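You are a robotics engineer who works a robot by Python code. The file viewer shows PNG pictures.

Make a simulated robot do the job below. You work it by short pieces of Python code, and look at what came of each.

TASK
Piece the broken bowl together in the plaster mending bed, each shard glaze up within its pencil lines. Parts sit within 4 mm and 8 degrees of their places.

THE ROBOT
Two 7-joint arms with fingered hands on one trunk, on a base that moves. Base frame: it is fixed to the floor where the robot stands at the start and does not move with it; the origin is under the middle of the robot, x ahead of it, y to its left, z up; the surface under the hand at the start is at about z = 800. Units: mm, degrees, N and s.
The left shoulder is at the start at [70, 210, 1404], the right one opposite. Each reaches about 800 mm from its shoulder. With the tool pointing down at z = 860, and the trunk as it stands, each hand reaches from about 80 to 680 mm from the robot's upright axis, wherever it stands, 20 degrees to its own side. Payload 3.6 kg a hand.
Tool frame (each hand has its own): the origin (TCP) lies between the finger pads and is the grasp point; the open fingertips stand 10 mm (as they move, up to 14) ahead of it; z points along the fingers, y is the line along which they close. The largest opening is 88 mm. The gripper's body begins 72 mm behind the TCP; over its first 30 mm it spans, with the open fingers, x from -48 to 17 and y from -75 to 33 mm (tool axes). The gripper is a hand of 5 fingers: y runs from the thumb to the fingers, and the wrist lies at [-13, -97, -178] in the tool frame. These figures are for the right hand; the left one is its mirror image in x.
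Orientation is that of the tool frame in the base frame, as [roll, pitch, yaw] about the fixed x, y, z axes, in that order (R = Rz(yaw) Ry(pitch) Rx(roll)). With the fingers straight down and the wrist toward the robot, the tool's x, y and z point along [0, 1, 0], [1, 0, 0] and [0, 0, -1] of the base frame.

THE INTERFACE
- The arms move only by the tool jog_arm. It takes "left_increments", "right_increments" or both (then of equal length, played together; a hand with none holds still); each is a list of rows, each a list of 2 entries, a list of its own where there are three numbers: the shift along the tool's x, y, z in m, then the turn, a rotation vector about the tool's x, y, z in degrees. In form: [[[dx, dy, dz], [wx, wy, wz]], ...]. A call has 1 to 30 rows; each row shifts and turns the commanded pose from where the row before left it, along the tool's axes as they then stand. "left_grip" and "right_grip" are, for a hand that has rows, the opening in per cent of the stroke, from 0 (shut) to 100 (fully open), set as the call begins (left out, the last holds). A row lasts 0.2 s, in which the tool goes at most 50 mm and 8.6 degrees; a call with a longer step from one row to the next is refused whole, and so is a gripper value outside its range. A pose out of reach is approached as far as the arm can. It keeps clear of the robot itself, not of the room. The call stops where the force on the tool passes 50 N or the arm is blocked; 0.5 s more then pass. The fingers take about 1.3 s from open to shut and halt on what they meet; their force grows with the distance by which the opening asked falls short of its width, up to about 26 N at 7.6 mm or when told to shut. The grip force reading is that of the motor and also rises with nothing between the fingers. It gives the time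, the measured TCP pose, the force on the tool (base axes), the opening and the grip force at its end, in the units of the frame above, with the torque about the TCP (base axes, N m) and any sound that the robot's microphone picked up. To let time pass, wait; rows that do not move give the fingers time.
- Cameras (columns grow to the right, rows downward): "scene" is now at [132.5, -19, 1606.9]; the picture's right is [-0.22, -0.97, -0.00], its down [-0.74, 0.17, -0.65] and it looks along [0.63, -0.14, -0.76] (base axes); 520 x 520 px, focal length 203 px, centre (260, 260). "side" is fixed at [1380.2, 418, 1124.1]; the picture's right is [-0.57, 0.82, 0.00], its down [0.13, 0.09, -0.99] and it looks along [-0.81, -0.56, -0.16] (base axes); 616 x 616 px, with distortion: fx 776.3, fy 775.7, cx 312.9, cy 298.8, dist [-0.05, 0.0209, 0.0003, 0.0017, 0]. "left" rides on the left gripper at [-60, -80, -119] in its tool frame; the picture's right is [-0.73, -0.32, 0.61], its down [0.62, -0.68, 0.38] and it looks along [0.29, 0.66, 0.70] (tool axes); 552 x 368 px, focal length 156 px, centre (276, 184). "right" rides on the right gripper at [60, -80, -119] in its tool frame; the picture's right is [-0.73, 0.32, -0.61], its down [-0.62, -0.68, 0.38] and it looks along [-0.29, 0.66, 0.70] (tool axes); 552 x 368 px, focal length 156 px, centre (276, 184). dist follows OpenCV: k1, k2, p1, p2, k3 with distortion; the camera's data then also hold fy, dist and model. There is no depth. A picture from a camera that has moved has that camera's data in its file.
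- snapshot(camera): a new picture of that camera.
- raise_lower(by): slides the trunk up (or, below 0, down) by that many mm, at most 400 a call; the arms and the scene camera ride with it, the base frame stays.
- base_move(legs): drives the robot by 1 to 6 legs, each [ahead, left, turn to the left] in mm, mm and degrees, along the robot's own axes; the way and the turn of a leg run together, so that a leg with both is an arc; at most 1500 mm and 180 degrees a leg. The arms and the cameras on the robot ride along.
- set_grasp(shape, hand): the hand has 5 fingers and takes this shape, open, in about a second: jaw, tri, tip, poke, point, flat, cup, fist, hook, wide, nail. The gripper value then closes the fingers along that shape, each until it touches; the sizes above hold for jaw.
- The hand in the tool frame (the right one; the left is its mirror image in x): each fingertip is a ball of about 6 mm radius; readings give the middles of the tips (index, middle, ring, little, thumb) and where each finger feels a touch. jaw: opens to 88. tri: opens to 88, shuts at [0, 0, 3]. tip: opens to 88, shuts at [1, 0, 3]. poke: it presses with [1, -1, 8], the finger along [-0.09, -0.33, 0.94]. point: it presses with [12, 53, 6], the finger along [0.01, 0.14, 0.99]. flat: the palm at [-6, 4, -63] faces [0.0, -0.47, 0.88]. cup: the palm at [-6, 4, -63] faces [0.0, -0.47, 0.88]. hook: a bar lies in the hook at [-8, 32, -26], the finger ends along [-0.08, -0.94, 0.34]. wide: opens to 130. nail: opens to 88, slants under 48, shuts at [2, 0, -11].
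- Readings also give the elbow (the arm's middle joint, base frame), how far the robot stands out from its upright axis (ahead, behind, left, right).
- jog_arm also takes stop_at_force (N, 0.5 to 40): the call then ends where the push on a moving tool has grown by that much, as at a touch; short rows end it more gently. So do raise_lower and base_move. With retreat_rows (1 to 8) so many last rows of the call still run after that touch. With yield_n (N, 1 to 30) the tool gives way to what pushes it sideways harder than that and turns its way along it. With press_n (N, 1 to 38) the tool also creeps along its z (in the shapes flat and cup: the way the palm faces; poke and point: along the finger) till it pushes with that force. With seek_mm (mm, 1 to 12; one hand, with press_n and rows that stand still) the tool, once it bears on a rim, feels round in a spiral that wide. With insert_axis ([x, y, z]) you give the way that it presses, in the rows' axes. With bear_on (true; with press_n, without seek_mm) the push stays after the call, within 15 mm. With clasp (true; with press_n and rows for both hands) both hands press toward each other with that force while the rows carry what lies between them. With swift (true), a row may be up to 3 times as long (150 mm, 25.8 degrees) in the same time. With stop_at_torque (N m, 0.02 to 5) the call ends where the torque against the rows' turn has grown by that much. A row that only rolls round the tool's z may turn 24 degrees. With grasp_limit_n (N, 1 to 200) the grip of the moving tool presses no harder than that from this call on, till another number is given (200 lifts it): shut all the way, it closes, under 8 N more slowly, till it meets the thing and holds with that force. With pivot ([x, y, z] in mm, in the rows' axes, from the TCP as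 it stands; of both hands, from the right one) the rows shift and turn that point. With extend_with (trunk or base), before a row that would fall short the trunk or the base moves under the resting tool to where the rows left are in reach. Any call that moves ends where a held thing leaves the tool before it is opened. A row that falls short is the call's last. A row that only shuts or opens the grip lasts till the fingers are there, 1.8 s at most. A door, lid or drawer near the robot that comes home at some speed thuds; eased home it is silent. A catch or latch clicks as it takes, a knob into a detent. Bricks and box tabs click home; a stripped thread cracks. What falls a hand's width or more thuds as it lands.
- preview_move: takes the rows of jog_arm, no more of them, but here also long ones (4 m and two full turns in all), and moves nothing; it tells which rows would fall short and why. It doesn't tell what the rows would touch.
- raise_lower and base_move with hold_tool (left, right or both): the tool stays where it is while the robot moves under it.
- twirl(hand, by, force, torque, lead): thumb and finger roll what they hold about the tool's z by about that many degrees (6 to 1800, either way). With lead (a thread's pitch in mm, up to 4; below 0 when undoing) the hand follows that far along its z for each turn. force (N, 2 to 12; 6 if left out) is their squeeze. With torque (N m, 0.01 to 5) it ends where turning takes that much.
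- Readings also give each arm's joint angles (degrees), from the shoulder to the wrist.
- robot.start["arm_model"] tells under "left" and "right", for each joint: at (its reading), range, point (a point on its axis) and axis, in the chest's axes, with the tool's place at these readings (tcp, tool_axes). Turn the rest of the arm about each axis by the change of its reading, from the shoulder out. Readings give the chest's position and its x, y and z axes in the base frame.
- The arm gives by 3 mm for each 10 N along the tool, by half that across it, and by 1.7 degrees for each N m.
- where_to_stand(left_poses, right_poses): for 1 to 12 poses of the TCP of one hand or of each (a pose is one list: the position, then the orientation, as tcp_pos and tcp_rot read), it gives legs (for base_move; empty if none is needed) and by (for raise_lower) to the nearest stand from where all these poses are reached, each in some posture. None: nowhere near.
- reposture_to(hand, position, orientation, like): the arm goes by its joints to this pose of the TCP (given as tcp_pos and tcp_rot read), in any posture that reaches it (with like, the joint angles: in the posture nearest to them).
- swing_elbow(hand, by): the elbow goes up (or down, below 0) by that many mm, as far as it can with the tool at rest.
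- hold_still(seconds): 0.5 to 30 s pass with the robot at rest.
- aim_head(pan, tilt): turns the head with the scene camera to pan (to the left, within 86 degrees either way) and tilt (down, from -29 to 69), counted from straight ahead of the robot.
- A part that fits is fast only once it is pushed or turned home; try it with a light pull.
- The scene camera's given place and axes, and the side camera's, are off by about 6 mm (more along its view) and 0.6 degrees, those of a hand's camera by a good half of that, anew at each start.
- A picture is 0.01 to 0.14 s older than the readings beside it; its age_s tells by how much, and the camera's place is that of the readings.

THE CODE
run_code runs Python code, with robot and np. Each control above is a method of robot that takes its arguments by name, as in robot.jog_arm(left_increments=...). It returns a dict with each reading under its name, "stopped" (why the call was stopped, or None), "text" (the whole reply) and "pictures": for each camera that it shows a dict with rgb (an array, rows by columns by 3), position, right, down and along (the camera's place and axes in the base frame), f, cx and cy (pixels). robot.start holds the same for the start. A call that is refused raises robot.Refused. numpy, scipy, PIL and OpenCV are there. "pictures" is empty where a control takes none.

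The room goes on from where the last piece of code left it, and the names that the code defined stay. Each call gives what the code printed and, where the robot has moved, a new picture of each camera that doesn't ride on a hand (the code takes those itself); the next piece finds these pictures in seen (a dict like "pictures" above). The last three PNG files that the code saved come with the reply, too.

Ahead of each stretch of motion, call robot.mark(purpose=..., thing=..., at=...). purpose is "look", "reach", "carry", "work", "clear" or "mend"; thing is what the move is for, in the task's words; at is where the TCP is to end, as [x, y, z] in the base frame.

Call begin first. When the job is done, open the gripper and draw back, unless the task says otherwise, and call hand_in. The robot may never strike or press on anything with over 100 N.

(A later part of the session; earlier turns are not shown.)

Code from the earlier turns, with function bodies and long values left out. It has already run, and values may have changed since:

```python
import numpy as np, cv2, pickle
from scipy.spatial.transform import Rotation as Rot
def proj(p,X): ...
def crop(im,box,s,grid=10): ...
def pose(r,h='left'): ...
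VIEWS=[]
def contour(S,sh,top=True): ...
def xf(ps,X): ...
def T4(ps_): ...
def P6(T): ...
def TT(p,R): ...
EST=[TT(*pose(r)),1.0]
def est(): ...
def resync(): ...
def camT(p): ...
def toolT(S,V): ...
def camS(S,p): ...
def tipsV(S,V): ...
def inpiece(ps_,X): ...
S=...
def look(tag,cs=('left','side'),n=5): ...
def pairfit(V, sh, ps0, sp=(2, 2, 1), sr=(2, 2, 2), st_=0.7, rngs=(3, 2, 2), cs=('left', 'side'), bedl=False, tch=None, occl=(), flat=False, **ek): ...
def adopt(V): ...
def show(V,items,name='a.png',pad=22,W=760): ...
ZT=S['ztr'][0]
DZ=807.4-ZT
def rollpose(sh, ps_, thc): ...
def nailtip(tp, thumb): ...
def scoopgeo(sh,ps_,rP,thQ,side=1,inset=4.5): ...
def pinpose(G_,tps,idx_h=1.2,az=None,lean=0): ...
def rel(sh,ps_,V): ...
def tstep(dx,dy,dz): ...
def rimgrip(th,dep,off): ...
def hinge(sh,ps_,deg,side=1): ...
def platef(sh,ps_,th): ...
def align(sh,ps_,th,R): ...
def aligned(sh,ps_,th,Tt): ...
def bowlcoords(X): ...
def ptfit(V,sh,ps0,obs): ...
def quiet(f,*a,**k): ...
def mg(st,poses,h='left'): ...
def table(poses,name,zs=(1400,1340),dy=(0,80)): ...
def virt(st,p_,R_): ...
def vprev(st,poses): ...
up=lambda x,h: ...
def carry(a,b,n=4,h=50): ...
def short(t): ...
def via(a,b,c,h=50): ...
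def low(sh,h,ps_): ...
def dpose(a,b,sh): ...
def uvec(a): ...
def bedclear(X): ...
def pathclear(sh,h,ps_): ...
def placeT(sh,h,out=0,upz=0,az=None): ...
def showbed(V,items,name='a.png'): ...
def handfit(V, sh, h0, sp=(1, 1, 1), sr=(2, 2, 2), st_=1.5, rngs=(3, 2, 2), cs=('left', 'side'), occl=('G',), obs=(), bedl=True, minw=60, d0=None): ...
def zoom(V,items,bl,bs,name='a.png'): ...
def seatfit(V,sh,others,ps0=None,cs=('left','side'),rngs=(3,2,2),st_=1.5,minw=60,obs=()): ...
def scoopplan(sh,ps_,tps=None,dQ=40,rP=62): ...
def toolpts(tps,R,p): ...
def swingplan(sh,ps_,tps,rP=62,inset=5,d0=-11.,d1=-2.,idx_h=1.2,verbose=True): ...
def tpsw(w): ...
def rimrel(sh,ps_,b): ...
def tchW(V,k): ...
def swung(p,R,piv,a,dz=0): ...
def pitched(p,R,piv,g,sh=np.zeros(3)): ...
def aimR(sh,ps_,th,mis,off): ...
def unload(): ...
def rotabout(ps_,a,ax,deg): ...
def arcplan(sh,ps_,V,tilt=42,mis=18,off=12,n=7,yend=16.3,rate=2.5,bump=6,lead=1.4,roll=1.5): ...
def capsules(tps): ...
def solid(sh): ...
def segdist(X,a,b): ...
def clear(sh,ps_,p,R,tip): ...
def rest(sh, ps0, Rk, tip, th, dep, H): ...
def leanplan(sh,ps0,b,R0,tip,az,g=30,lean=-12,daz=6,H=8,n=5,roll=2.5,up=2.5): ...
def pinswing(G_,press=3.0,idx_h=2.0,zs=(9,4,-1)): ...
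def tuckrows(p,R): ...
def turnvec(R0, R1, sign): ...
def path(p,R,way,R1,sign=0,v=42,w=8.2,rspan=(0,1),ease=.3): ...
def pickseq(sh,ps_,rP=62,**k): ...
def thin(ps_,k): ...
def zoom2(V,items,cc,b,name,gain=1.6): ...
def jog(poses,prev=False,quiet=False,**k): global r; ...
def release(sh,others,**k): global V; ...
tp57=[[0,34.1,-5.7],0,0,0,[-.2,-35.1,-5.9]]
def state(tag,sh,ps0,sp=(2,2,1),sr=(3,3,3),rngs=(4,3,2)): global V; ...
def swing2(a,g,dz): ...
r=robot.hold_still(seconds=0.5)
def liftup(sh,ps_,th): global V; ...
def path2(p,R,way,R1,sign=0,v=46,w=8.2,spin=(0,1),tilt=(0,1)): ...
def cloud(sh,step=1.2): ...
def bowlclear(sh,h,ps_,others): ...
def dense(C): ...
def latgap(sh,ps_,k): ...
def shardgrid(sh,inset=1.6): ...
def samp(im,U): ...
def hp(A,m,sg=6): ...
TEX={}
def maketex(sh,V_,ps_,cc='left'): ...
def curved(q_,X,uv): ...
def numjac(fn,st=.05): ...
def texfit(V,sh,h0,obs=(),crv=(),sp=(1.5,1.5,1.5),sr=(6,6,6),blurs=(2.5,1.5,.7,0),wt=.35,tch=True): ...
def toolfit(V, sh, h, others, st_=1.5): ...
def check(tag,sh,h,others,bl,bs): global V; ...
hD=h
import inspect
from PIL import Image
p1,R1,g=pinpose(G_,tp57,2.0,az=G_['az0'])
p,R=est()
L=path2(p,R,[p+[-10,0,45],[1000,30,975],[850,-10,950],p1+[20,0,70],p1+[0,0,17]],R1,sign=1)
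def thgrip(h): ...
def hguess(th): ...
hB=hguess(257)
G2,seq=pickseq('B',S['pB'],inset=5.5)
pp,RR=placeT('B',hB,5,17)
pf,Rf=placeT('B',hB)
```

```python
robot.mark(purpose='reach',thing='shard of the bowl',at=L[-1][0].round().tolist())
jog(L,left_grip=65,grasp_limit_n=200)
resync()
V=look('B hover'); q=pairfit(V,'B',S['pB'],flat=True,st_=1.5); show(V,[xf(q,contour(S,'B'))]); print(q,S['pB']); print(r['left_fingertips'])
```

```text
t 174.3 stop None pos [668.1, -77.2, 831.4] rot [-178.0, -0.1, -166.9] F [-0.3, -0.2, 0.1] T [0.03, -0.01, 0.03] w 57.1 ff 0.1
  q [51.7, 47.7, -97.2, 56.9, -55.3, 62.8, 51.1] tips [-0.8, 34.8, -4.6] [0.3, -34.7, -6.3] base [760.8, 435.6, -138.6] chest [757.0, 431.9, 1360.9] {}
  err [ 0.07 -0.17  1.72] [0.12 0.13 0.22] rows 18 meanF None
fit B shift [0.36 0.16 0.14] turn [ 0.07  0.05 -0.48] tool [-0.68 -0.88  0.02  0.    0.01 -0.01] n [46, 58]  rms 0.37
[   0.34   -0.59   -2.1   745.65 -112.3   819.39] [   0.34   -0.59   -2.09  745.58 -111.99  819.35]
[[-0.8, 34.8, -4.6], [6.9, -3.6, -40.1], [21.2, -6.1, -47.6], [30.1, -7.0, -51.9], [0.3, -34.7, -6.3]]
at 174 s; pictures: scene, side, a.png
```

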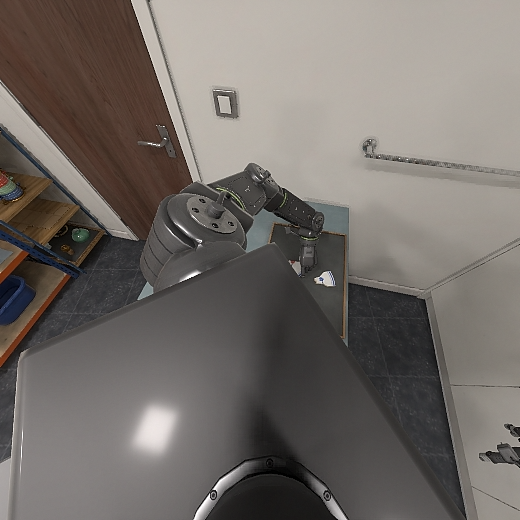

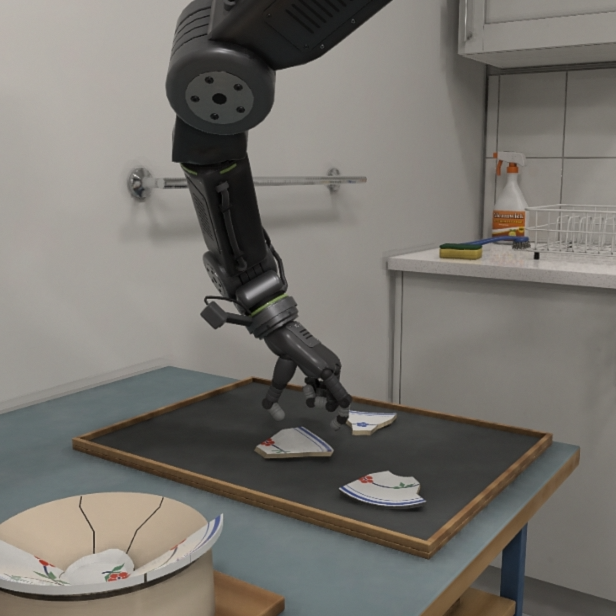

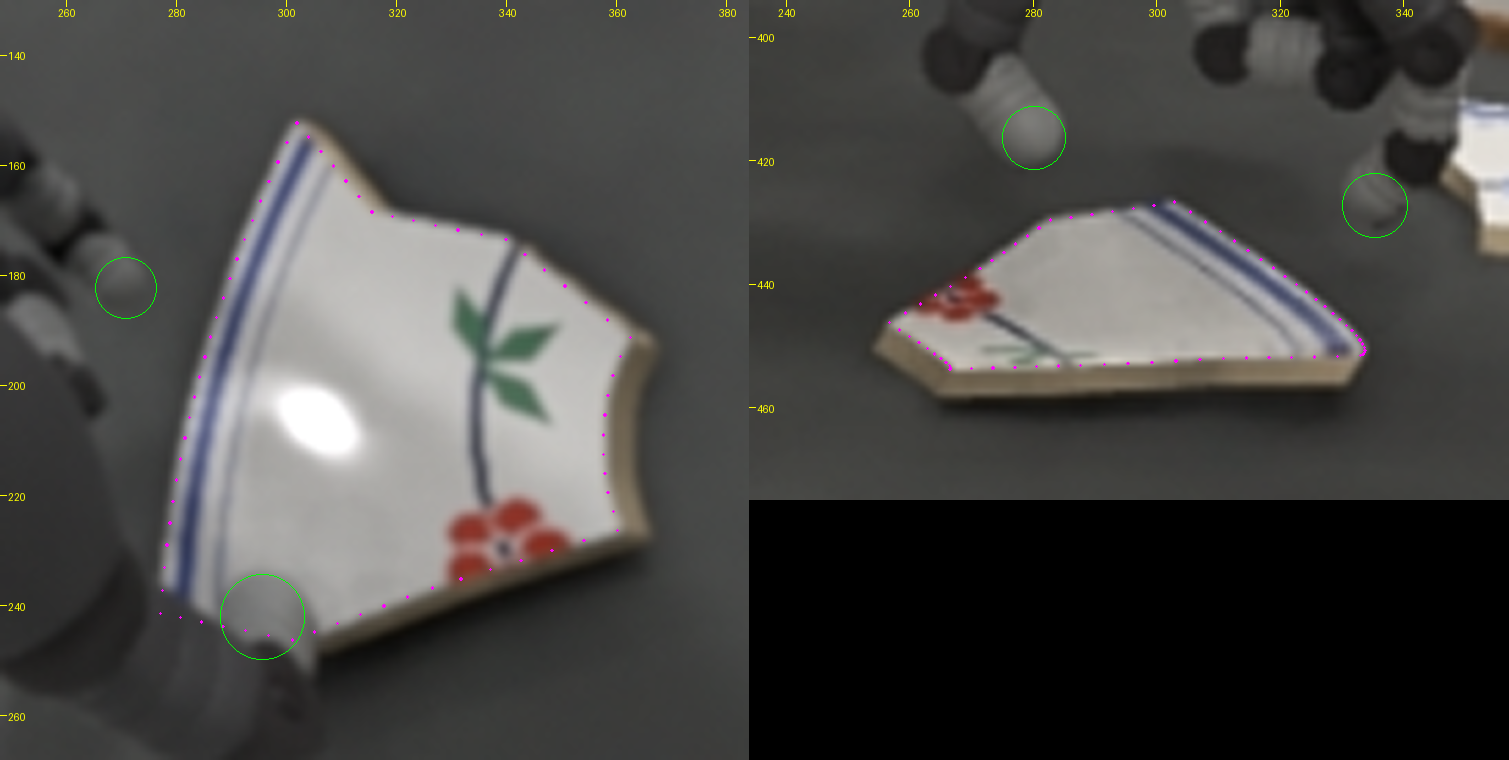

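```python
adopt(V); S['pB']=q.copy(); ps=q.copy(); maketex('B',V,ps)
from scipy.ndimage import binary_dilation
X_,ok_,A_=TEX['B']; gl=binary_dilation((np.exp(A_)-8).min(-1)>205,iterations=5); print(gl.sum(),ok_.sum()); TEX['B']=(X_,ok_&~gl,A_)
G_=swingplan('B',ps,tp57,62,inset=5.5,d1=-0.4)
L=pinswing(G_,zs=(12,6,0)); print(est()[0],[x[0].round(1) for x in L]); t=jog(L,prev=True); assert t.startswith('every'),t
robot.mark(purpose='reach',thing='shard of the bowl',at=L[-1][0].round().tolist())
jog(L,stop_at_force=9)
q=state('B pinned','B',G_['pr'])
```

```text
434 5682
thP 303.5 right corner 235.7 start az,depth,th,gap,ball [102.4  -11.   263.96   9.77   8.88] mid [ 94.19  -5.   259.16  12.3    8.88] end [ 88.31  -0.4  255.78  14.24   8.88]
[667.45 -78.49 831.5 ] [array([668.4, -76.7, 824.7]), array([668.4, -76.7, 818.7]), array([668.4, -76.7, 812.7]), array([669.1, -76.6, 809.7]), array([671.7, -76.4, 809.7]), array([674.6, -76.5, 809.7]), array([676.7, -76.7, 809.7])]
t 176.9 stop stopped in row 7 (left hand): the force on the tool changed by as much as was asked; the commanded pose now lies on the row's line, as far along as the tool got pos [676.4, -78.1, 811.1] rot [-177.2, 0.0, 179.1] F [1.3, 0.1, 5.7] T [-0.18, 0.02, 0.06] w 57.1 ff 0.1
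  q [51.0, 42.2, -98.9, 49.4, -59.4, 67.6, 39.9] tips [-0.8, 34.8, -4.6] [0.3, -34.7, -6.3] base [760.8, 435.7, -138.6] chest [757.6, 434.5, 1361.0] {'left_touch': [[-3.9, 38.4, -22.1], None, None, None, [3.1, -34.0, 1.8]]}
  err [-0.32 -1.39  1.42] [-0.66  0.01  0.79] rows 7 meanF None
fit B shift [ 0.08 -0.6   1.2 ] turn [ 2.38 -0.4   0.03] tool [-0.21  0.04  0.15  0.01  0.   -0.01] n [26, 30]  rms 0.57
index: th 258.2 depth 1.8 height -9.1 | thumb: th 306.6 depth 29.5 height 12.1 | low line 306.1 tilt 31.9 tips over tray [ 6.77 11.94]
depth,th,gap,ball [  0.25 255.75  16.88   6.77] clear [0.9 2. ] mis,off [64. 53.] corners [ 9. 17. 21. 31. -0. -0. -0.  0.]
0 [[250.7   -2.05   3.94  89.18  47.4 ]]
4 [[306.38  26.64   3.98  64.76  32.34]]
at 177 s; pictures: scene, side, a.png
```

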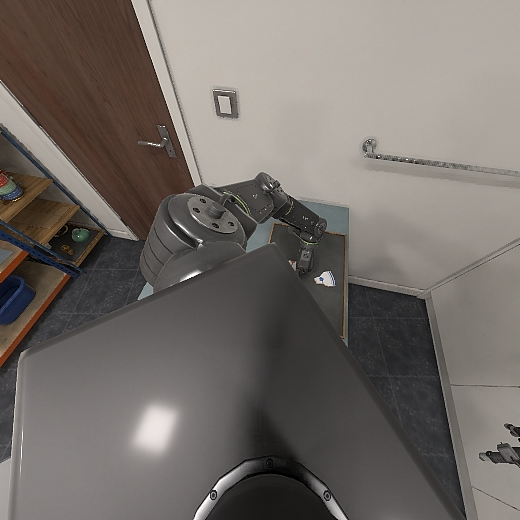

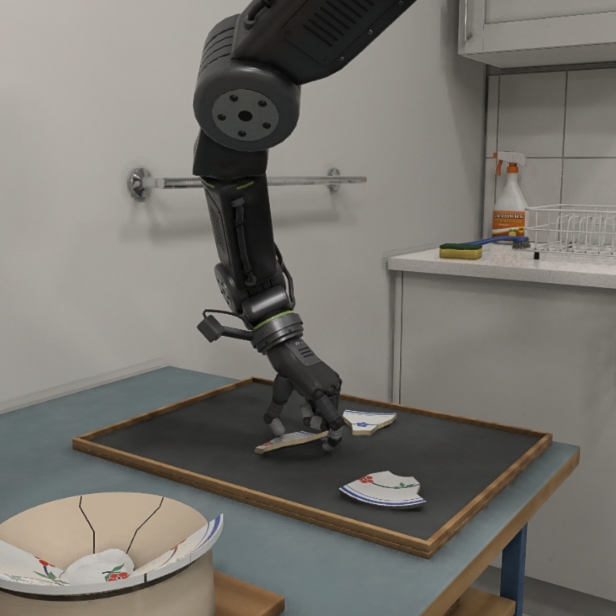

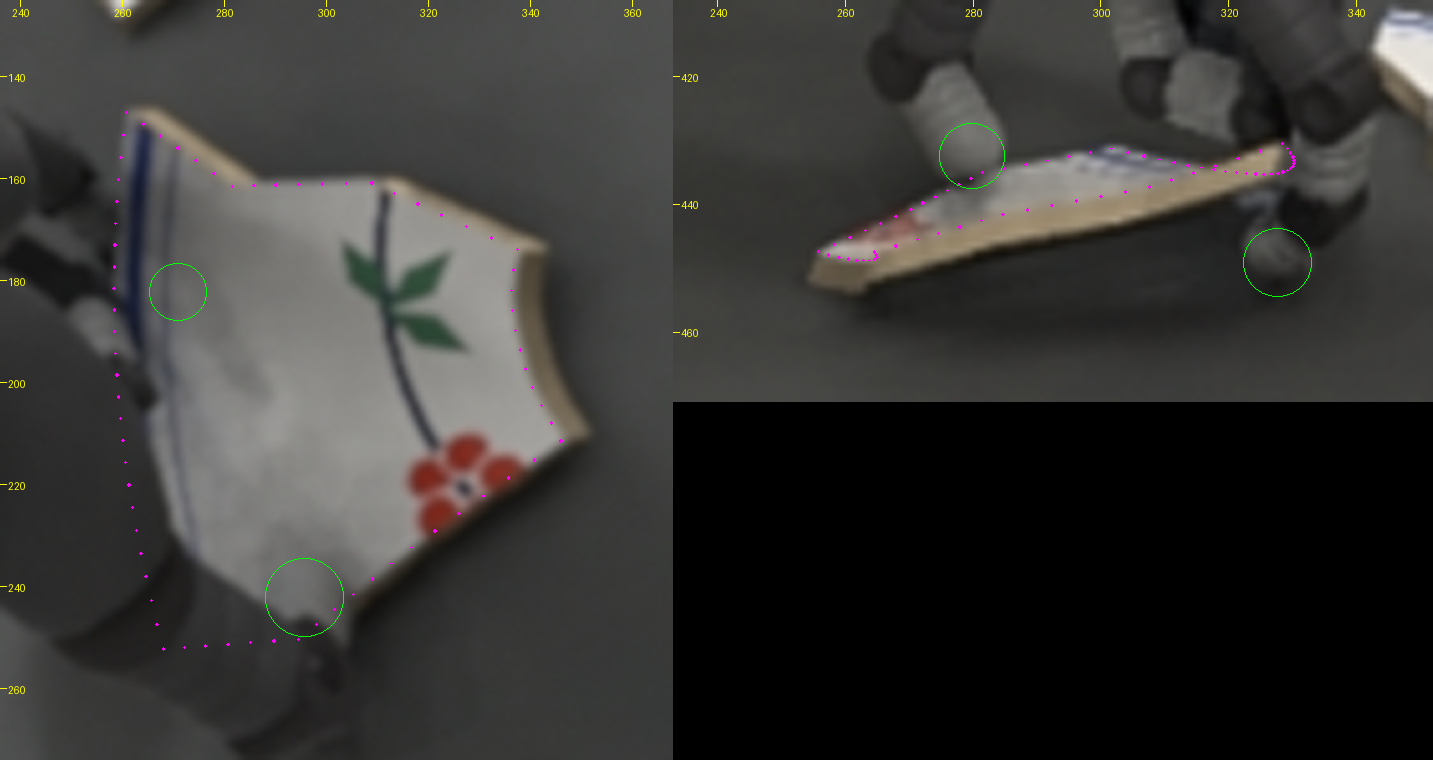

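```python
adopt(V); q0=q.copy()
L=tuckrows(*est()); t=jog(L,prev=True); assert t.startswith('every'),t
robot.mark(purpose='reach',thing='shard of the bowl',at=L[-1][0].round().tolist())
jog(L,left_grip=40,grasp_limit_n=4)
q=state('B tucked','B',q0)
```

```text
t 178.2 stop None pos [677.1, -83.2, 807.9] rot [-179.1, 0.0, 179.1] F [0.0, 2.8, 7.8] T [-0.28, -0.02, 0.03] w 45.5 ff 3.6
  q [49.9, 38.6, -97.6, 40.5, -57.2, 72.0, 34.8] tips [0.1, 28.8, -10.2] [0.1, -26.5, -10.4] base [760.8, 435.7, -138.6] chest [757.3, 434.9, 1361.3] {'left_touch': [[-1.8, 25.8, -11.5], None, None, None, [3.6, -23.1, -4.5]]}
  err [ 0.75  1.79 -0.87] [ 0.36 -0.01  0.  ] rows 3 meanF None
fit B shift [ 0.44 -4.37 -0.8 ] turn [-3.97 -1.7   2.41] tool [ 0.21 -0.1   0.24  0.   -0.   -0.  ] n [10, 23]  rms 1.12
index: th 259.8 depth 6.2 height 0.6 | thumb: th 300.9 depth 28.0 height 11.7 | low line 299.1 tilt 33.9 tips over tray [11.   12.32]
depth,th,gap,ball [  6.25 259.82  10.84  11.  ] clear [-5.   3.2] mis,off [70. 59.] corners [10. 17. 18. 27. -0.  1.  2.  3.]
0 [[260.16   9.46   2.5   80.15  40.12]]
4 [[298.19  23.95   5.87  66.05  35.37]]
at 178 s; pictures: scene, side, a.png
```

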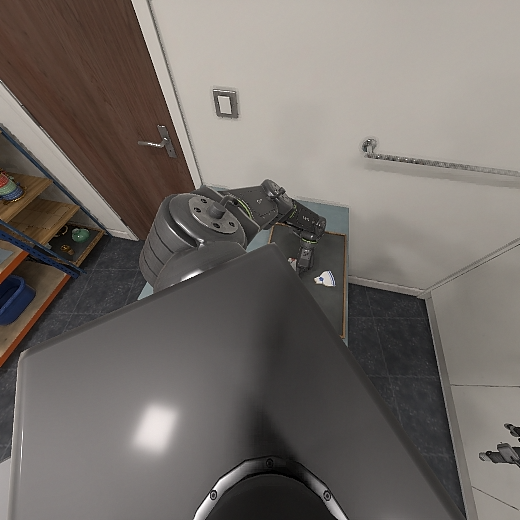

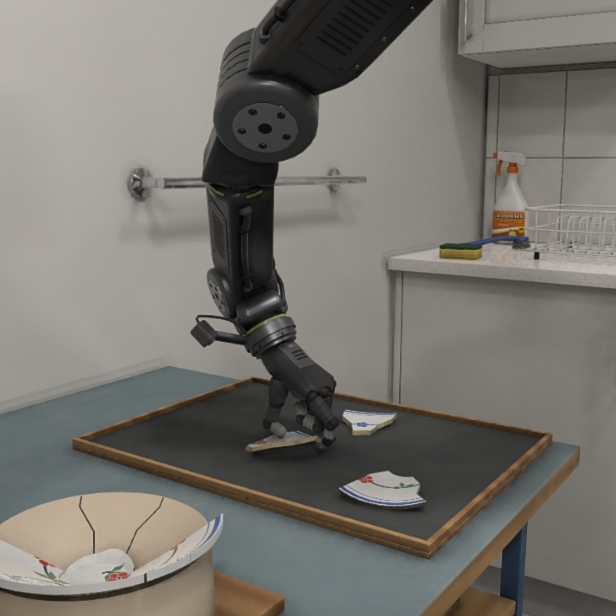

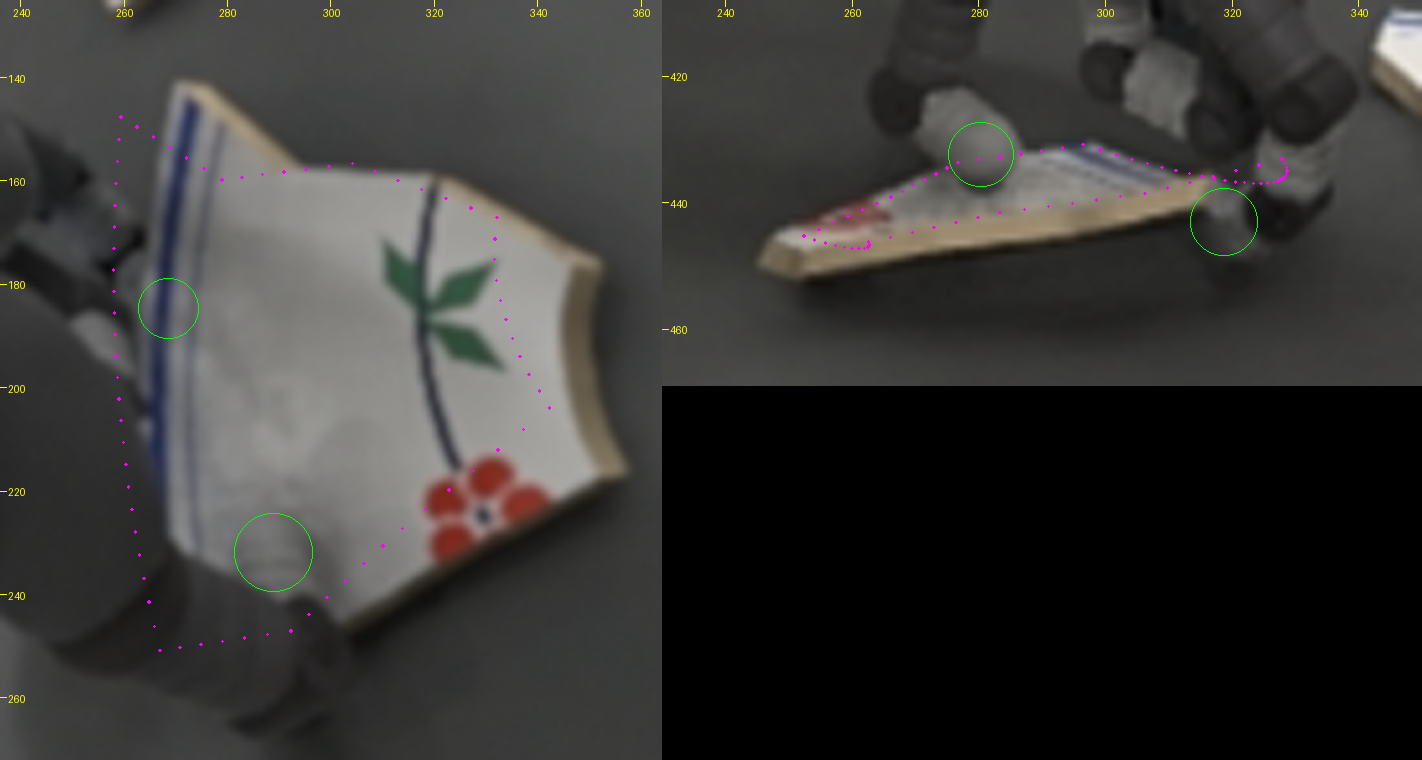

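```python
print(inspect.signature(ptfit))
V=look('B tucked2')
qa=ptfit(V,'B',q0,[('left','Rr',(270.3,141.5)),('left','Ri',(347,176.5)),('left','Li',(352,217.5)),('left','Lib',(357.5,216.5)),('side','Lib',(245,450))])
q=state('B tucked3','B',qa,rngs=(3,2,2))
```

```text
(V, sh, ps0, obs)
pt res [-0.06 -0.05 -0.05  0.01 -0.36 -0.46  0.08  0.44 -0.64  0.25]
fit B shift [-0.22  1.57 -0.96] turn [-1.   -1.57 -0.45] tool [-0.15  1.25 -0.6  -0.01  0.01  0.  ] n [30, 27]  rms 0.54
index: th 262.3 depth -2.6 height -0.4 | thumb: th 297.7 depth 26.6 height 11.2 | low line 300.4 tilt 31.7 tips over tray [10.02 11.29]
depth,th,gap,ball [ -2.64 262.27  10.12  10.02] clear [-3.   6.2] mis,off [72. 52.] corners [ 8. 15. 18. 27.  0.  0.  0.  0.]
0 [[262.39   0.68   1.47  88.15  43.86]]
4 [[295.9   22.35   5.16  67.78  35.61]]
at 178 s; pictures: a.png
```

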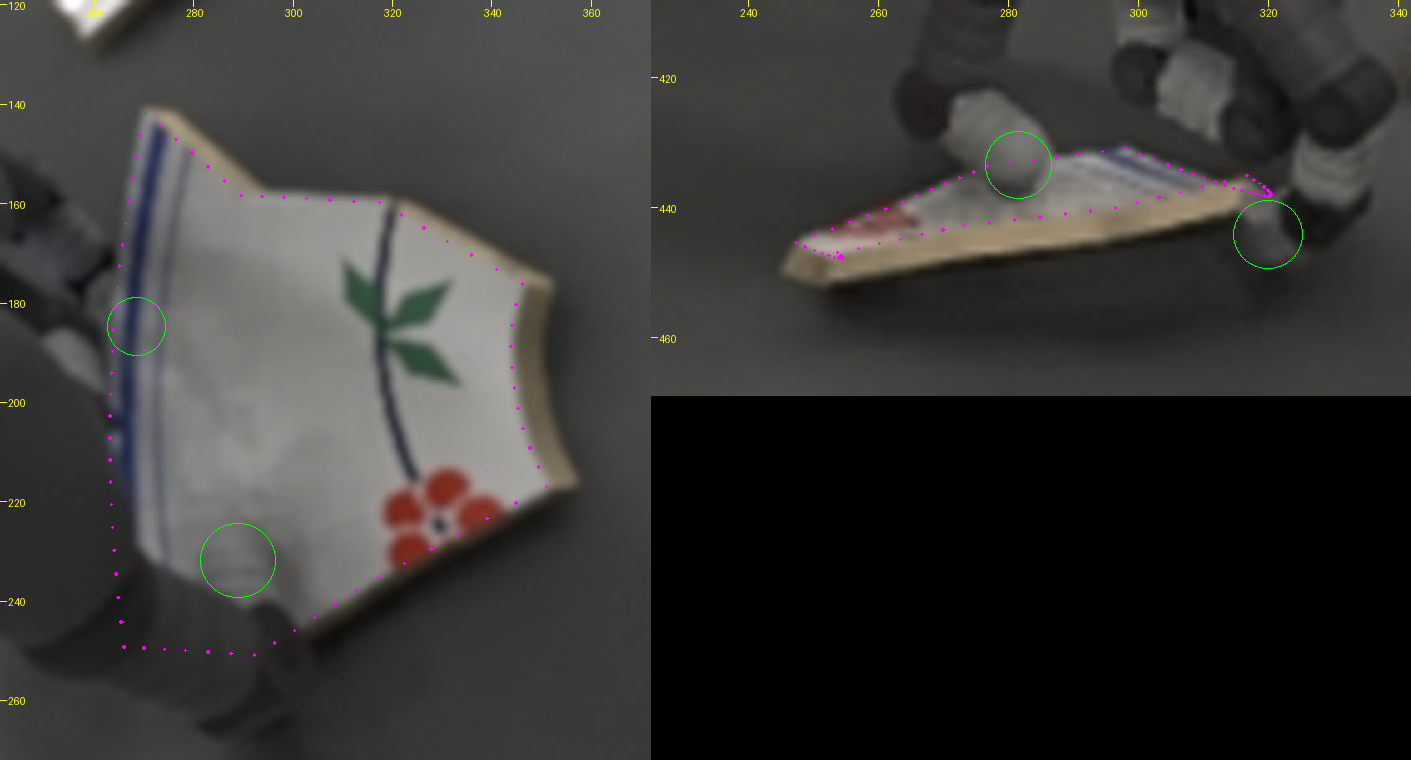

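```python
for a,b in ((41,42),(50,51),(63,64),(75,78)):
    Ta,Tb=[TT(*pose(VIEWS[i]['r'])) for i in (a,b)]; D_=np.linalg.inv(Ta)@Tb
    Ta2,Tb2=[toolT(S,VIEWS[i]) for i in (a,b)]
    print(VIEWS[a]['tag'],'->',VIEWS[b]['tag'],'d',D_[:3,3].round(1),Rot.from_matrix(D_[:3,:3]).as_rotvec(degrees=True).round(1),'fit d',(np.linalg.inv(Ta2)@Tb2)[:3,3].round(1),'tips z',[(tipsV(S,VIEWS[i])[:,2]-ZT-DZ).round(1) for i in (a,b)],'z read',Ta[2,3],Tb[2,3])
ims=[]
for i in (50,51,63,64,75,78):
    v=VIEWS[i]; U=proj(camS(S,v['side']),tipsV(S,v)).mean(0); b=(int(U[0])-55,int(U[1])-35,int(U[0])+55,int(U[1])+30); ims.append(crop(v['side']['rgb']*1.5,b,6))
W_,H_=ims[0].size; im=Image.new('RGB',(2*W_,3*H_))
for k,x in enumerate(ims): im.paste(x,((k%2)*W_,(k//2)*H_))
im.save('a.png')
```

```text
C swung -> C tuck2 d [-1.4 -4.7  5.8] [0.  0.1 0.1] fit d [-0.2 -4.8  4.6] tips z [array([ 7.3, 12.1]), array([ 6. , 12.5])] z read 811.5 806.0
C swung3 -> C tuck4 d [-0.4 -7.6  3.5] [-1.6  0.   0.2] fit d [-0.  -7.   2.8] tips z [array([ 6.5, 10.5]), array([ 8.8, 11. ])] z read 811.8 808.7
D swung2 -> D tuck d [-0.1 -7.4  3.9] [-1.5 -0.1  0.1] fit d [-0.3 -7.3  3.2] tips z [array([ 6.6, 12.9]), array([10.8, 13. ])] z read 812.0 808.6
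B pinned -> B tucked3 d [-0.8 -4.9  3.4] [-1.9 -0.  -0. ] fit d [ 0.  -5.2  3.8] tips z [array([ 6.8, 11.9]), array([10. , 11.3])] z read 811.1 807.9
at 178 s; pictures: a.png
```

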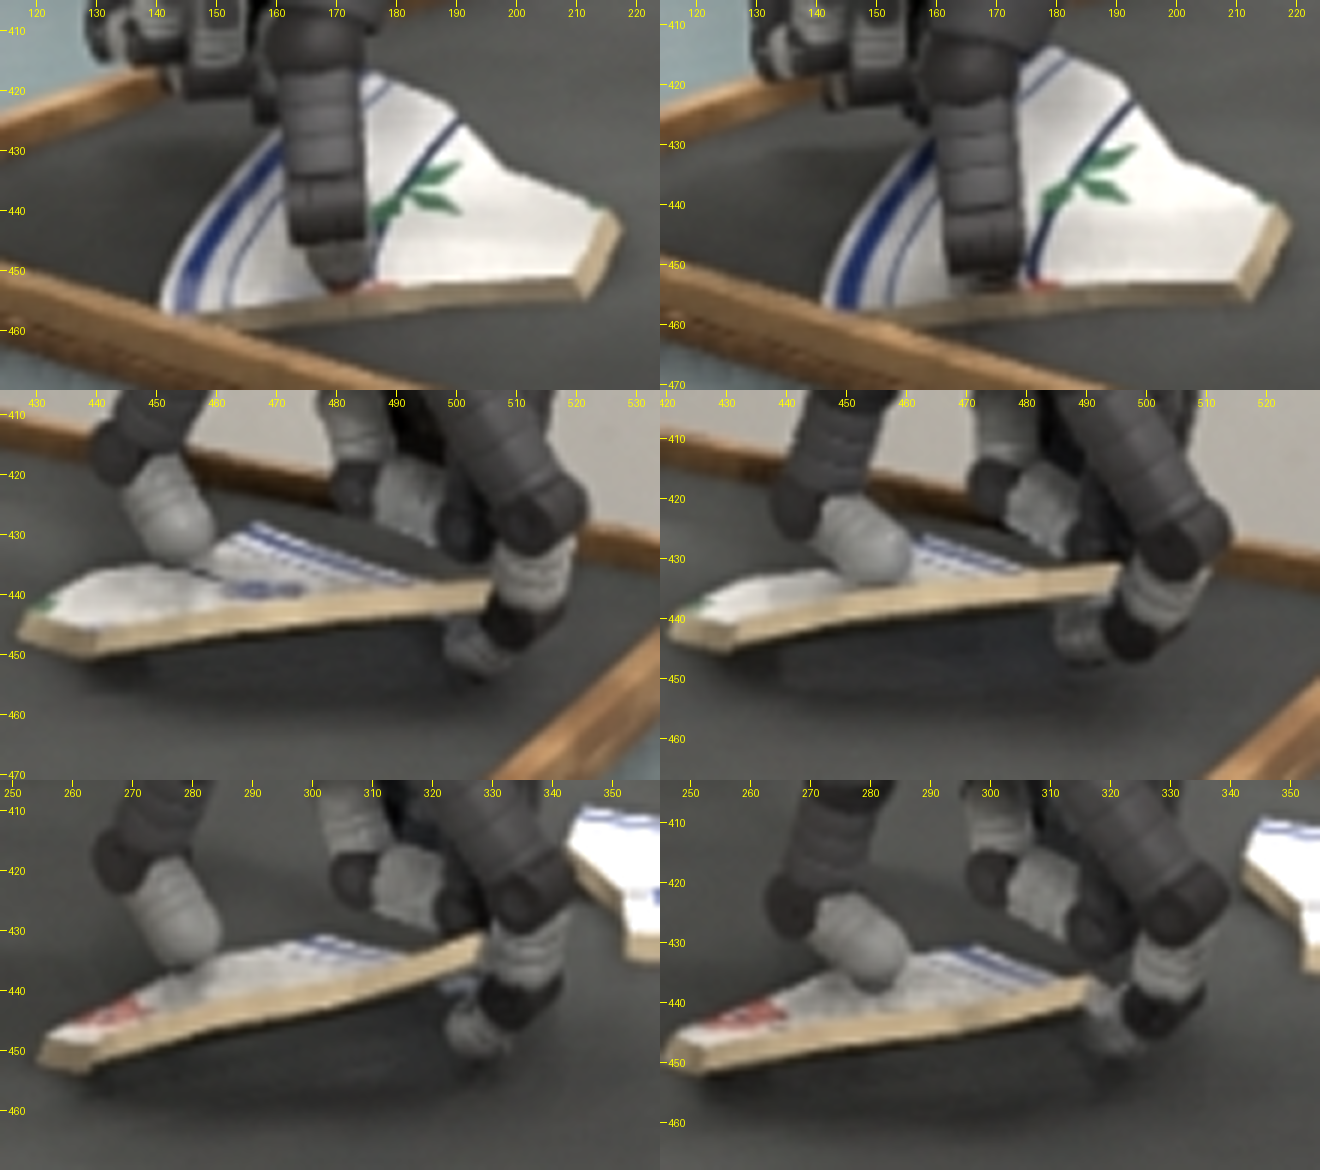

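```python
adopt(V); q0=q.copy(); p,R=est()
L=[(p+R@[0,y,0]+[0,0,z],R) for y,z in ((1,4),(1.5,10),(1.5,15))]
robot.mark(purpose='mend',thing='shard of the bowl',at=L[-1][0].round().tolist())
jog(L,left_grip=55)
V=look('B rest'); 
rest=rollpose('B',q0,270); q=pairfit(V,'B',rest,sp=(4,4,1),sr=(4,4,4),rngs=(6,4,3,2),flat=True,st_=1.5); show(V,[xf(q,contour(S,'B'))]); rel('B',q,V)
```

```text
t 179.3 stop None pos [677.9, -82.9, 820.8] rot [-179.4, 0.0, 179.2] F [0.5, -0.5, 0.7] T [0.0, -0.01, 0.03] w 48.8 ff 0.0
  q [51.4, 41.9, -98.0, 47.0, -58.0, 71.5, 37.9] tips [-0.6, 29.6, -9.9] [0.1, -31.5, -11.1] base [760.8, 435.6, -138.6] chest [757.4, 432.8, 1360.6] {}
  err [ 1.53 -1.18 -1.95] [ 0.51 -0.05  0.06] rows 3 meanF None
fit B shift [ 1.96 -7.37  0.03] turn [ 0.84 -0.81 -2.8 ] tool [-0.17 -0.74 -1.35  0.    0.01 -0.01] n [43, 53]  rms 0.30
index: th 259.7 depth -10.0 height 21.8 | thumb: th 301.7 depth 24.2 height 21.1 | low line 272.2 tilt 31.8 tips over tray [22.87 25.1 ]
at 179 s; pictures: scene, side, a.png
```

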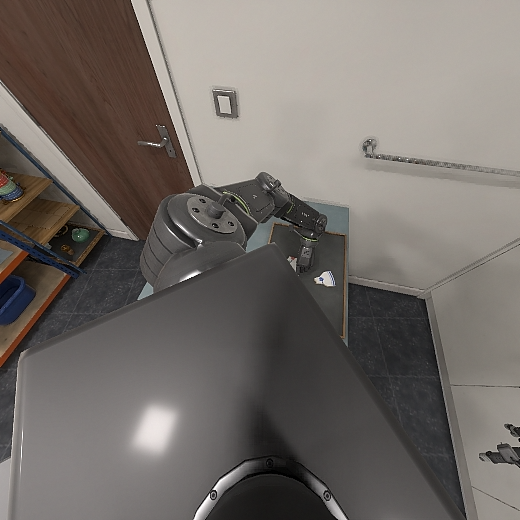

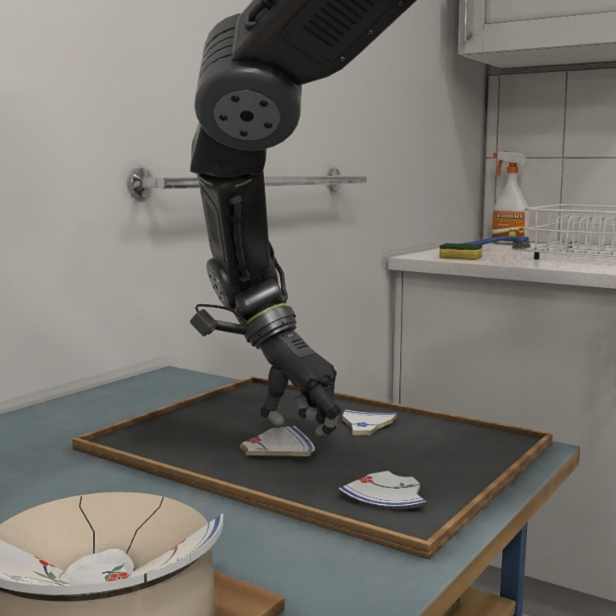

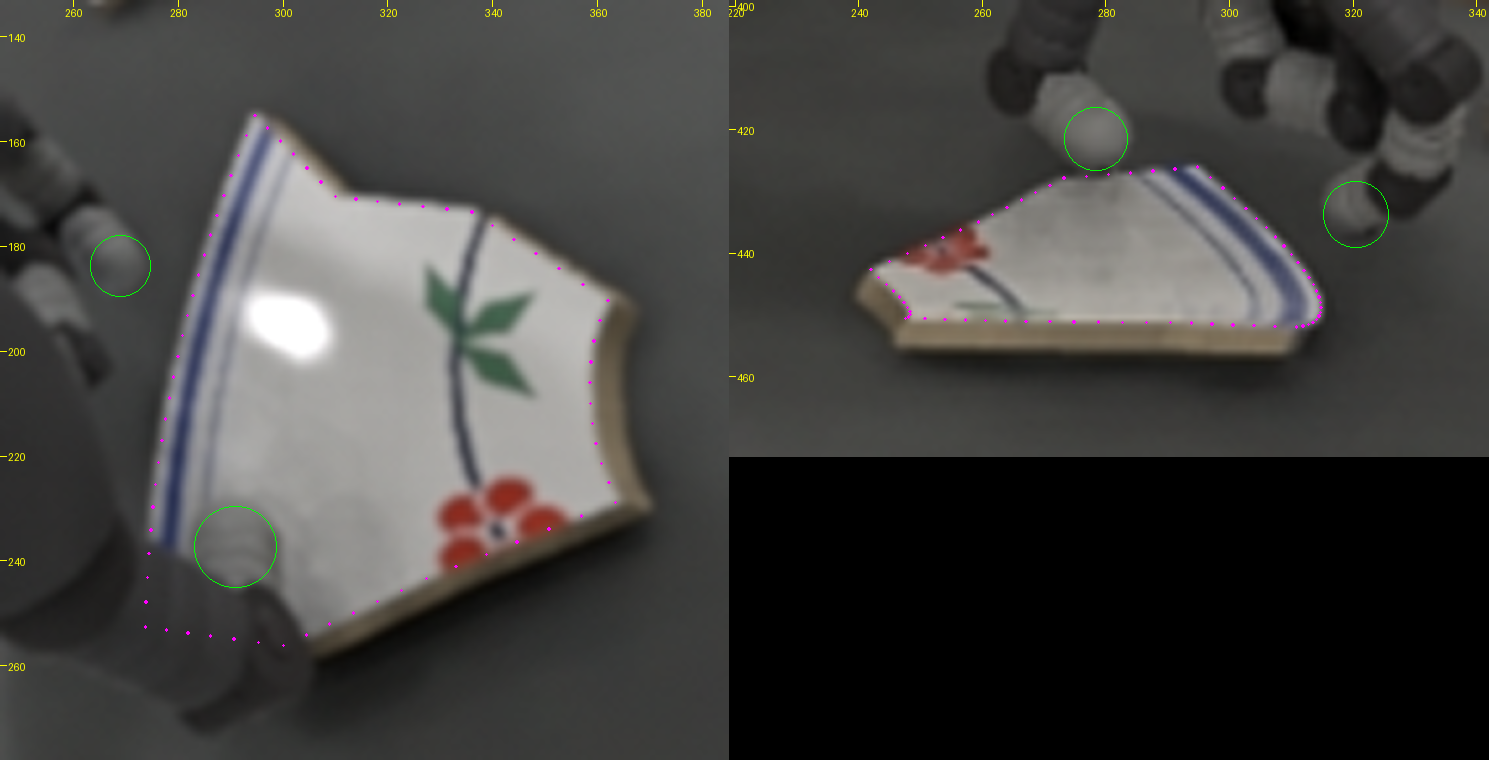

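```python
adopt(V); S['pB']=q.copy(); ps=q.copy()
dat=sorted({(v['r']['left_gripper_width'],*v['r']['left_fingertips'][0][1:],*v['r']['left_fingertips'][4][1:]) for v in VIEWS if 'left_shape' in v['r'] and v['r']['left_shape']=='nail' and v['r']['left_gripper_width']>38})
for d_ in dat: print(d_)
tp54=[[0,33.0,-7.3],0,0,0,[-0.1,-33.6,-7.8]]
print(nailtip(tp57[0],False),nailtip(tp57[4],True),nailtip(tp54[0],False),nailtip(tp54[4],True))
G_=swingplan('B',ps,tp54,62,inset=5.5,d1=2.0); print(pinpose(G_,tp54,1.5,az=G_['az0']),est())
```

```text
(38.1, 22.5, -8.3, -22.9, -8.8)
(39.6, 24.6, -11.4, -26.0, -10.8)
(40.2, 25.7, -10.5, -26.0, -10.8)
(41.3, 27.4, -11.0, -27.0, -11.0)
(41.3, 27.4, -9.7, -26.7, -12.1)
(41.3, 27.4, -9.7, -25.4, -11.8)
(41.4, 26.1, -10.6, -26.2, -10.7)
(43.3, 26.5, -10.9, -28.3, -11.5)
(43.4, 28.3, -8.8, -28.3, -11.5)
(45.5, 28.8, -10.2, -26.5, -10.4)
(46.2, 28.3, -8.4, -28.3, -9.6)
(46.7, 28.7, -10.9, -31.3, -10.9)
(47.9, 30.3, -10.8, -31.3, -10.9)
(48.0, 28.5, -10.2, -29.9, -10.8)
(48.8, 29.6, -9.9, -31.5, -11.1)
(56.7, 34.0, -6.7, -35.5, -5.6)
(56.7, 34.3, -6.3, -34.7, -5.8)
(56.8, 34.6, -6.2, -36.2, -6.2)
(56.8, 34.6, -6.2, -35.0, -6.5)
(57.0, 34.3, -6.3, -35.7, -5.9)
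(57.1, 33.5, -5.5, -35.0, -6.6)
(57.1, 34.0, -4.6, -35.1, -5.5)
(57.1, 34.8, -4.6, -34.7, -6.3)
(57.2, 35.5, -5.0, -35.0, -6.6)
(57.4, 34.0, -4.6, -35.1, -5.5)
(57.4, 34.0, -4.6, -34.7, -5.5)
(57.7, 34.0, -4.6, -34.4, -5.4)
(79.4, 45.0, 3.2, -47.4, 1.8)
(array([ 0.  , 32.61,  2.06]), np.float64(45.5729959991943)) (array([ -0.2, -32.6,   1.6]), np.float64(53.13010235415598)) (array([ 0.  , 30.44,  0.18]), np.float64(53.606089808730296)) (array([ -0.1 , -30.1 ,  -0.71]), np.float64(60.99745397332927))
thP 303.5 right corner 235.7 start az,depth,th,gap,ball [ 98.03 -11.   267.66   7.99   8.55] mid [ 89.26  -5.   262.78  10.37   8.55] end [ 79.9    2.   257.6   13.18   8.55]
(array([673.23, -93.03, 810.34]), array([[-0.99, -0.14,  0.01],
       [-0.14,  0.99, -0.04],
       [ 0.  , -0.04, -1.  ]]), np.float64(2.378040943941461)) (array([676.49, -82.79, 820.87]), array([[-1.  ,  0.01, -0.  ],
       [ 0.01,  1.  , -0.02],
       [ 0.  , -0.02, -1.  ]]))
at 179 s; pictures: none, as the robot has not moved
```

```python
def pinswing2(G_,piv_t,press=2.5,idx_h=1.7,zs=(12,6,0)):
    p1,R1,g=pinpose(G_,G_['tps'],idx_h,az=G_['az0']); piv=p1+R1@np.array(piv_t); da=G_['az1']-G_['az0']
    return [(p1+[0,0,z],R1) for z in zs]+[swung(p1,R1,piv,da*f,-press) for f in (.06,.3,.58,.83,1)]
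G_=swingplan('B',ps,tp54,62,inset=5.5,d0=-10,d1=1.5)
L=pinswing2(G_,[3.3,-31.2,-1.4]); p,R=est()
L=[((p+L[0][0])/2+[0,0,1],Rot.from_matrix([R,L[0][1]]).mean().as_matrix())]+L
t=jog(L,prev=True); assert t.startswith('every'),t
robot.mark(purpose='mend',thing='shard of the bowl',at=L[-1][0].round().tolist())
jog(L,left_grip=61.5,stop_at_force=10)
q=state('B pinned2','B',G_['pr'])
```

```text
thP 303.5 right corner 235.7 start az,depth,th,gap,ball [ 96.51 -10.   266.4    8.58   8.55] mid [ 89.26  -5.   262.78  10.37   8.55] end [ 80.55   1.5  257.92  13.     8.55]
t 181.9 stop None pos [683.9, -94.8, 810.8] rot [-177.8, -0.3, 170.7] F [1.6, 0.0, 7.8] T [-0.33, 0.06, 0.04] w 53.9 ff 0.1
  q [51.1, 37.8, -98.9, 39.4, -60.8, 74.2, 29.0] tips [0.5, 33.1, -7.3] [-0.8, -33.9, -7.3] base [760.8, 435.6, -138.6] chest [757.8, 433.8, 1359.9] {'left_touch': [[-1.1, 33.3, -14.2], None, None, None, [2.2, -32.1, -0.9]]}
  err [ 1.27 -0.74  2.86] [0.04 0.3  0.15] rows 9 meanF None
fit B shift [ 1.45 -2.28  1.26] turn [ 1.87 -1.46 -2.77] tool [-0.1  -0.28  0.41  0.01 -0.   -0.  ] n [28, 19]  rms 0.53
index: th 261.1 depth 0.0 height -6.3 | thumb: th 307.0 depth 30.8 height 10.2 | low line 305.7 tilt 32.6 tips over tray [ 7.54 10.08]
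depth,th,gap,ball [ -0.8  259.41  14.32   7.54] clear [0.3 2.3] mis,off [67. 54.] corners [10. 18. 21. 31. -0. -0.  0.  1.]
0 [[258.58   0.01  -0.45  89.73  42.58]]
4 [[305.79  27.54   3.76  64.11  31.69]]
at 182 s; pictures: scene, side, a.png
```

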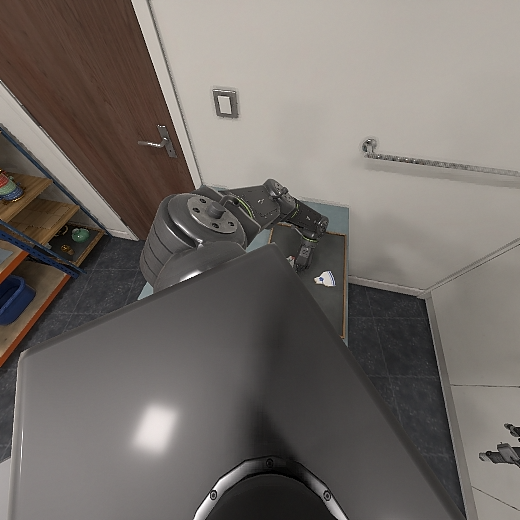

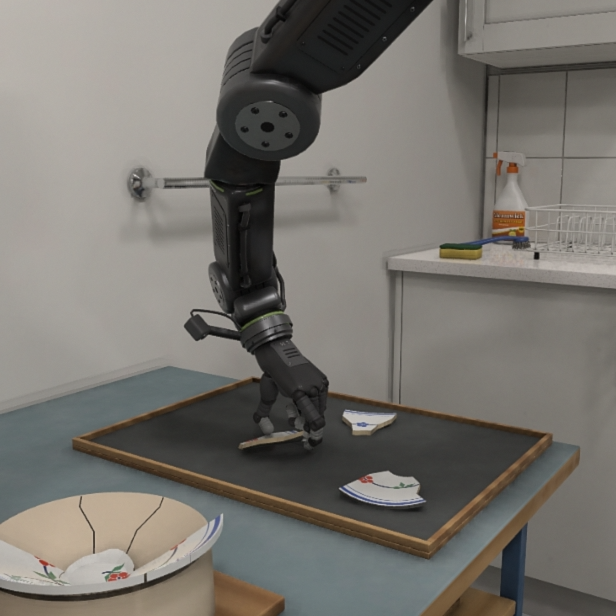

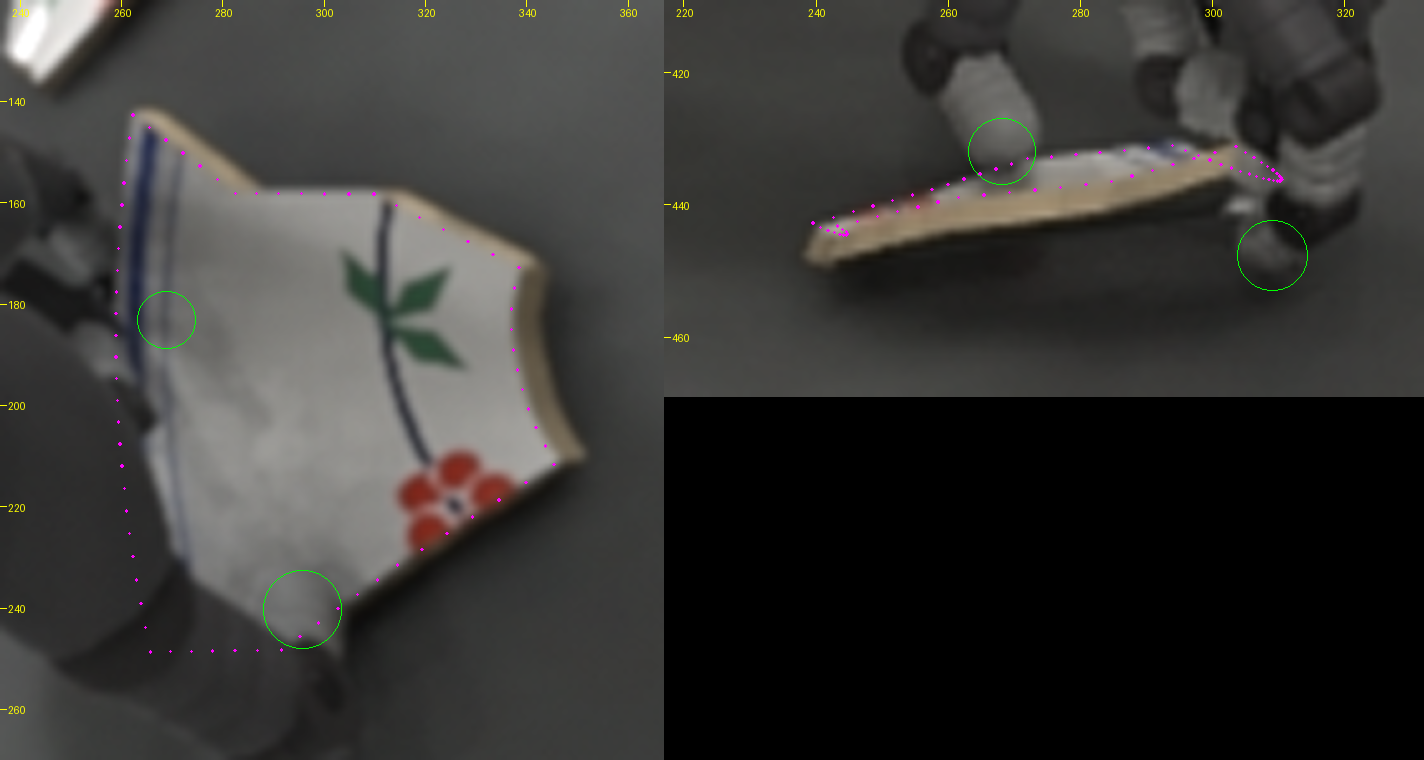

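```python
adopt(V); q0=q.copy(); p,R=est()
L=[(p+R@np.array([0,y,z]),R@Rot.from_euler('x',g,degrees=True).as_matrix()) for y,z,g in ((-2,.8,-.3),(-3.5,1.1,-.5),(-4.5,1.1,-.5))]
t=jog(L,prev=True); assert t.startswith('every'),t
robot.mark(purpose='reach',thing='shard of the bowl',at=L[-1][0].round().tolist())
jog(L,left_grip=40,grasp_limit_n=4)
def tstate(tag,sh,q0):
    global V
    V=look(tag); h0=P6(np.linalg.inv(toolT(S,V))@T4(q0)); q1,_=quiet(texfit,V,sh,h0,tch=False,sp=(6,6,6),sr=(6,6,6),blurs=(5,3.5,2.5,1.5,.7))
    return state(tag+' b',sh,q1,rngs=(3,2,2))
q=tstate('B tucked4','B',P6(EST[0]@np.linalg.inv(TT(p,R))@T4(q0)))
```

```text
t 183.1 stop None pos [684.1, -98.9, 808.6] rot [-178.9, 0.0, 170.6] F [0.0, 0.8, 1.6] T [0.04, -0.01, -0.02] w 47.1 ff 3.5
  q [50.5, 34.7, -98.4, 32.7, -59.9, 77.0, 25.9] tips [0.3, 30.1, -7.7] [-0.2, -24.0, -11.1] base [760.8, 435.6, -138.6] chest [756.6, 433.9, 1360.0] {'left_touch': [[-2.0, 28.1, -3.3], None, None, None, [2.4, -19.4, -5.3]]}
  err [2.04 0.19 0.63] [ 0.56 -0.17 -0.  ] rows 3 meanF None
fit B shift [-0.09 -2.01  2.09] turn [-1.23  0.75  2.34] tool [-0.02 -0.22  0.52  0.   -0.01 -0.01] n [32, 13]  rms 0.60
index: th 262.5 depth -4.0 height 2.0 | thumb: th 295.2 depth 27.7 height 19.9 | low line 310.0 tilt 43.7 tips over tray [ 8.01 12.82]
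depth,th,gap,ball [ -4.09 263.08   5.88   8.01] clear [-2.5 10.4] mis,off [69. 64.] corners [ 14.  22.  22.  31. -13.  -8.  -3.   2.]
0 [[263.82  -1.02  -1.87  91.35  41.92]]
4 [[293.02  22.67  14.34  62.69  43.24]]
at 183 s; pictures: scene, side, a.png
```

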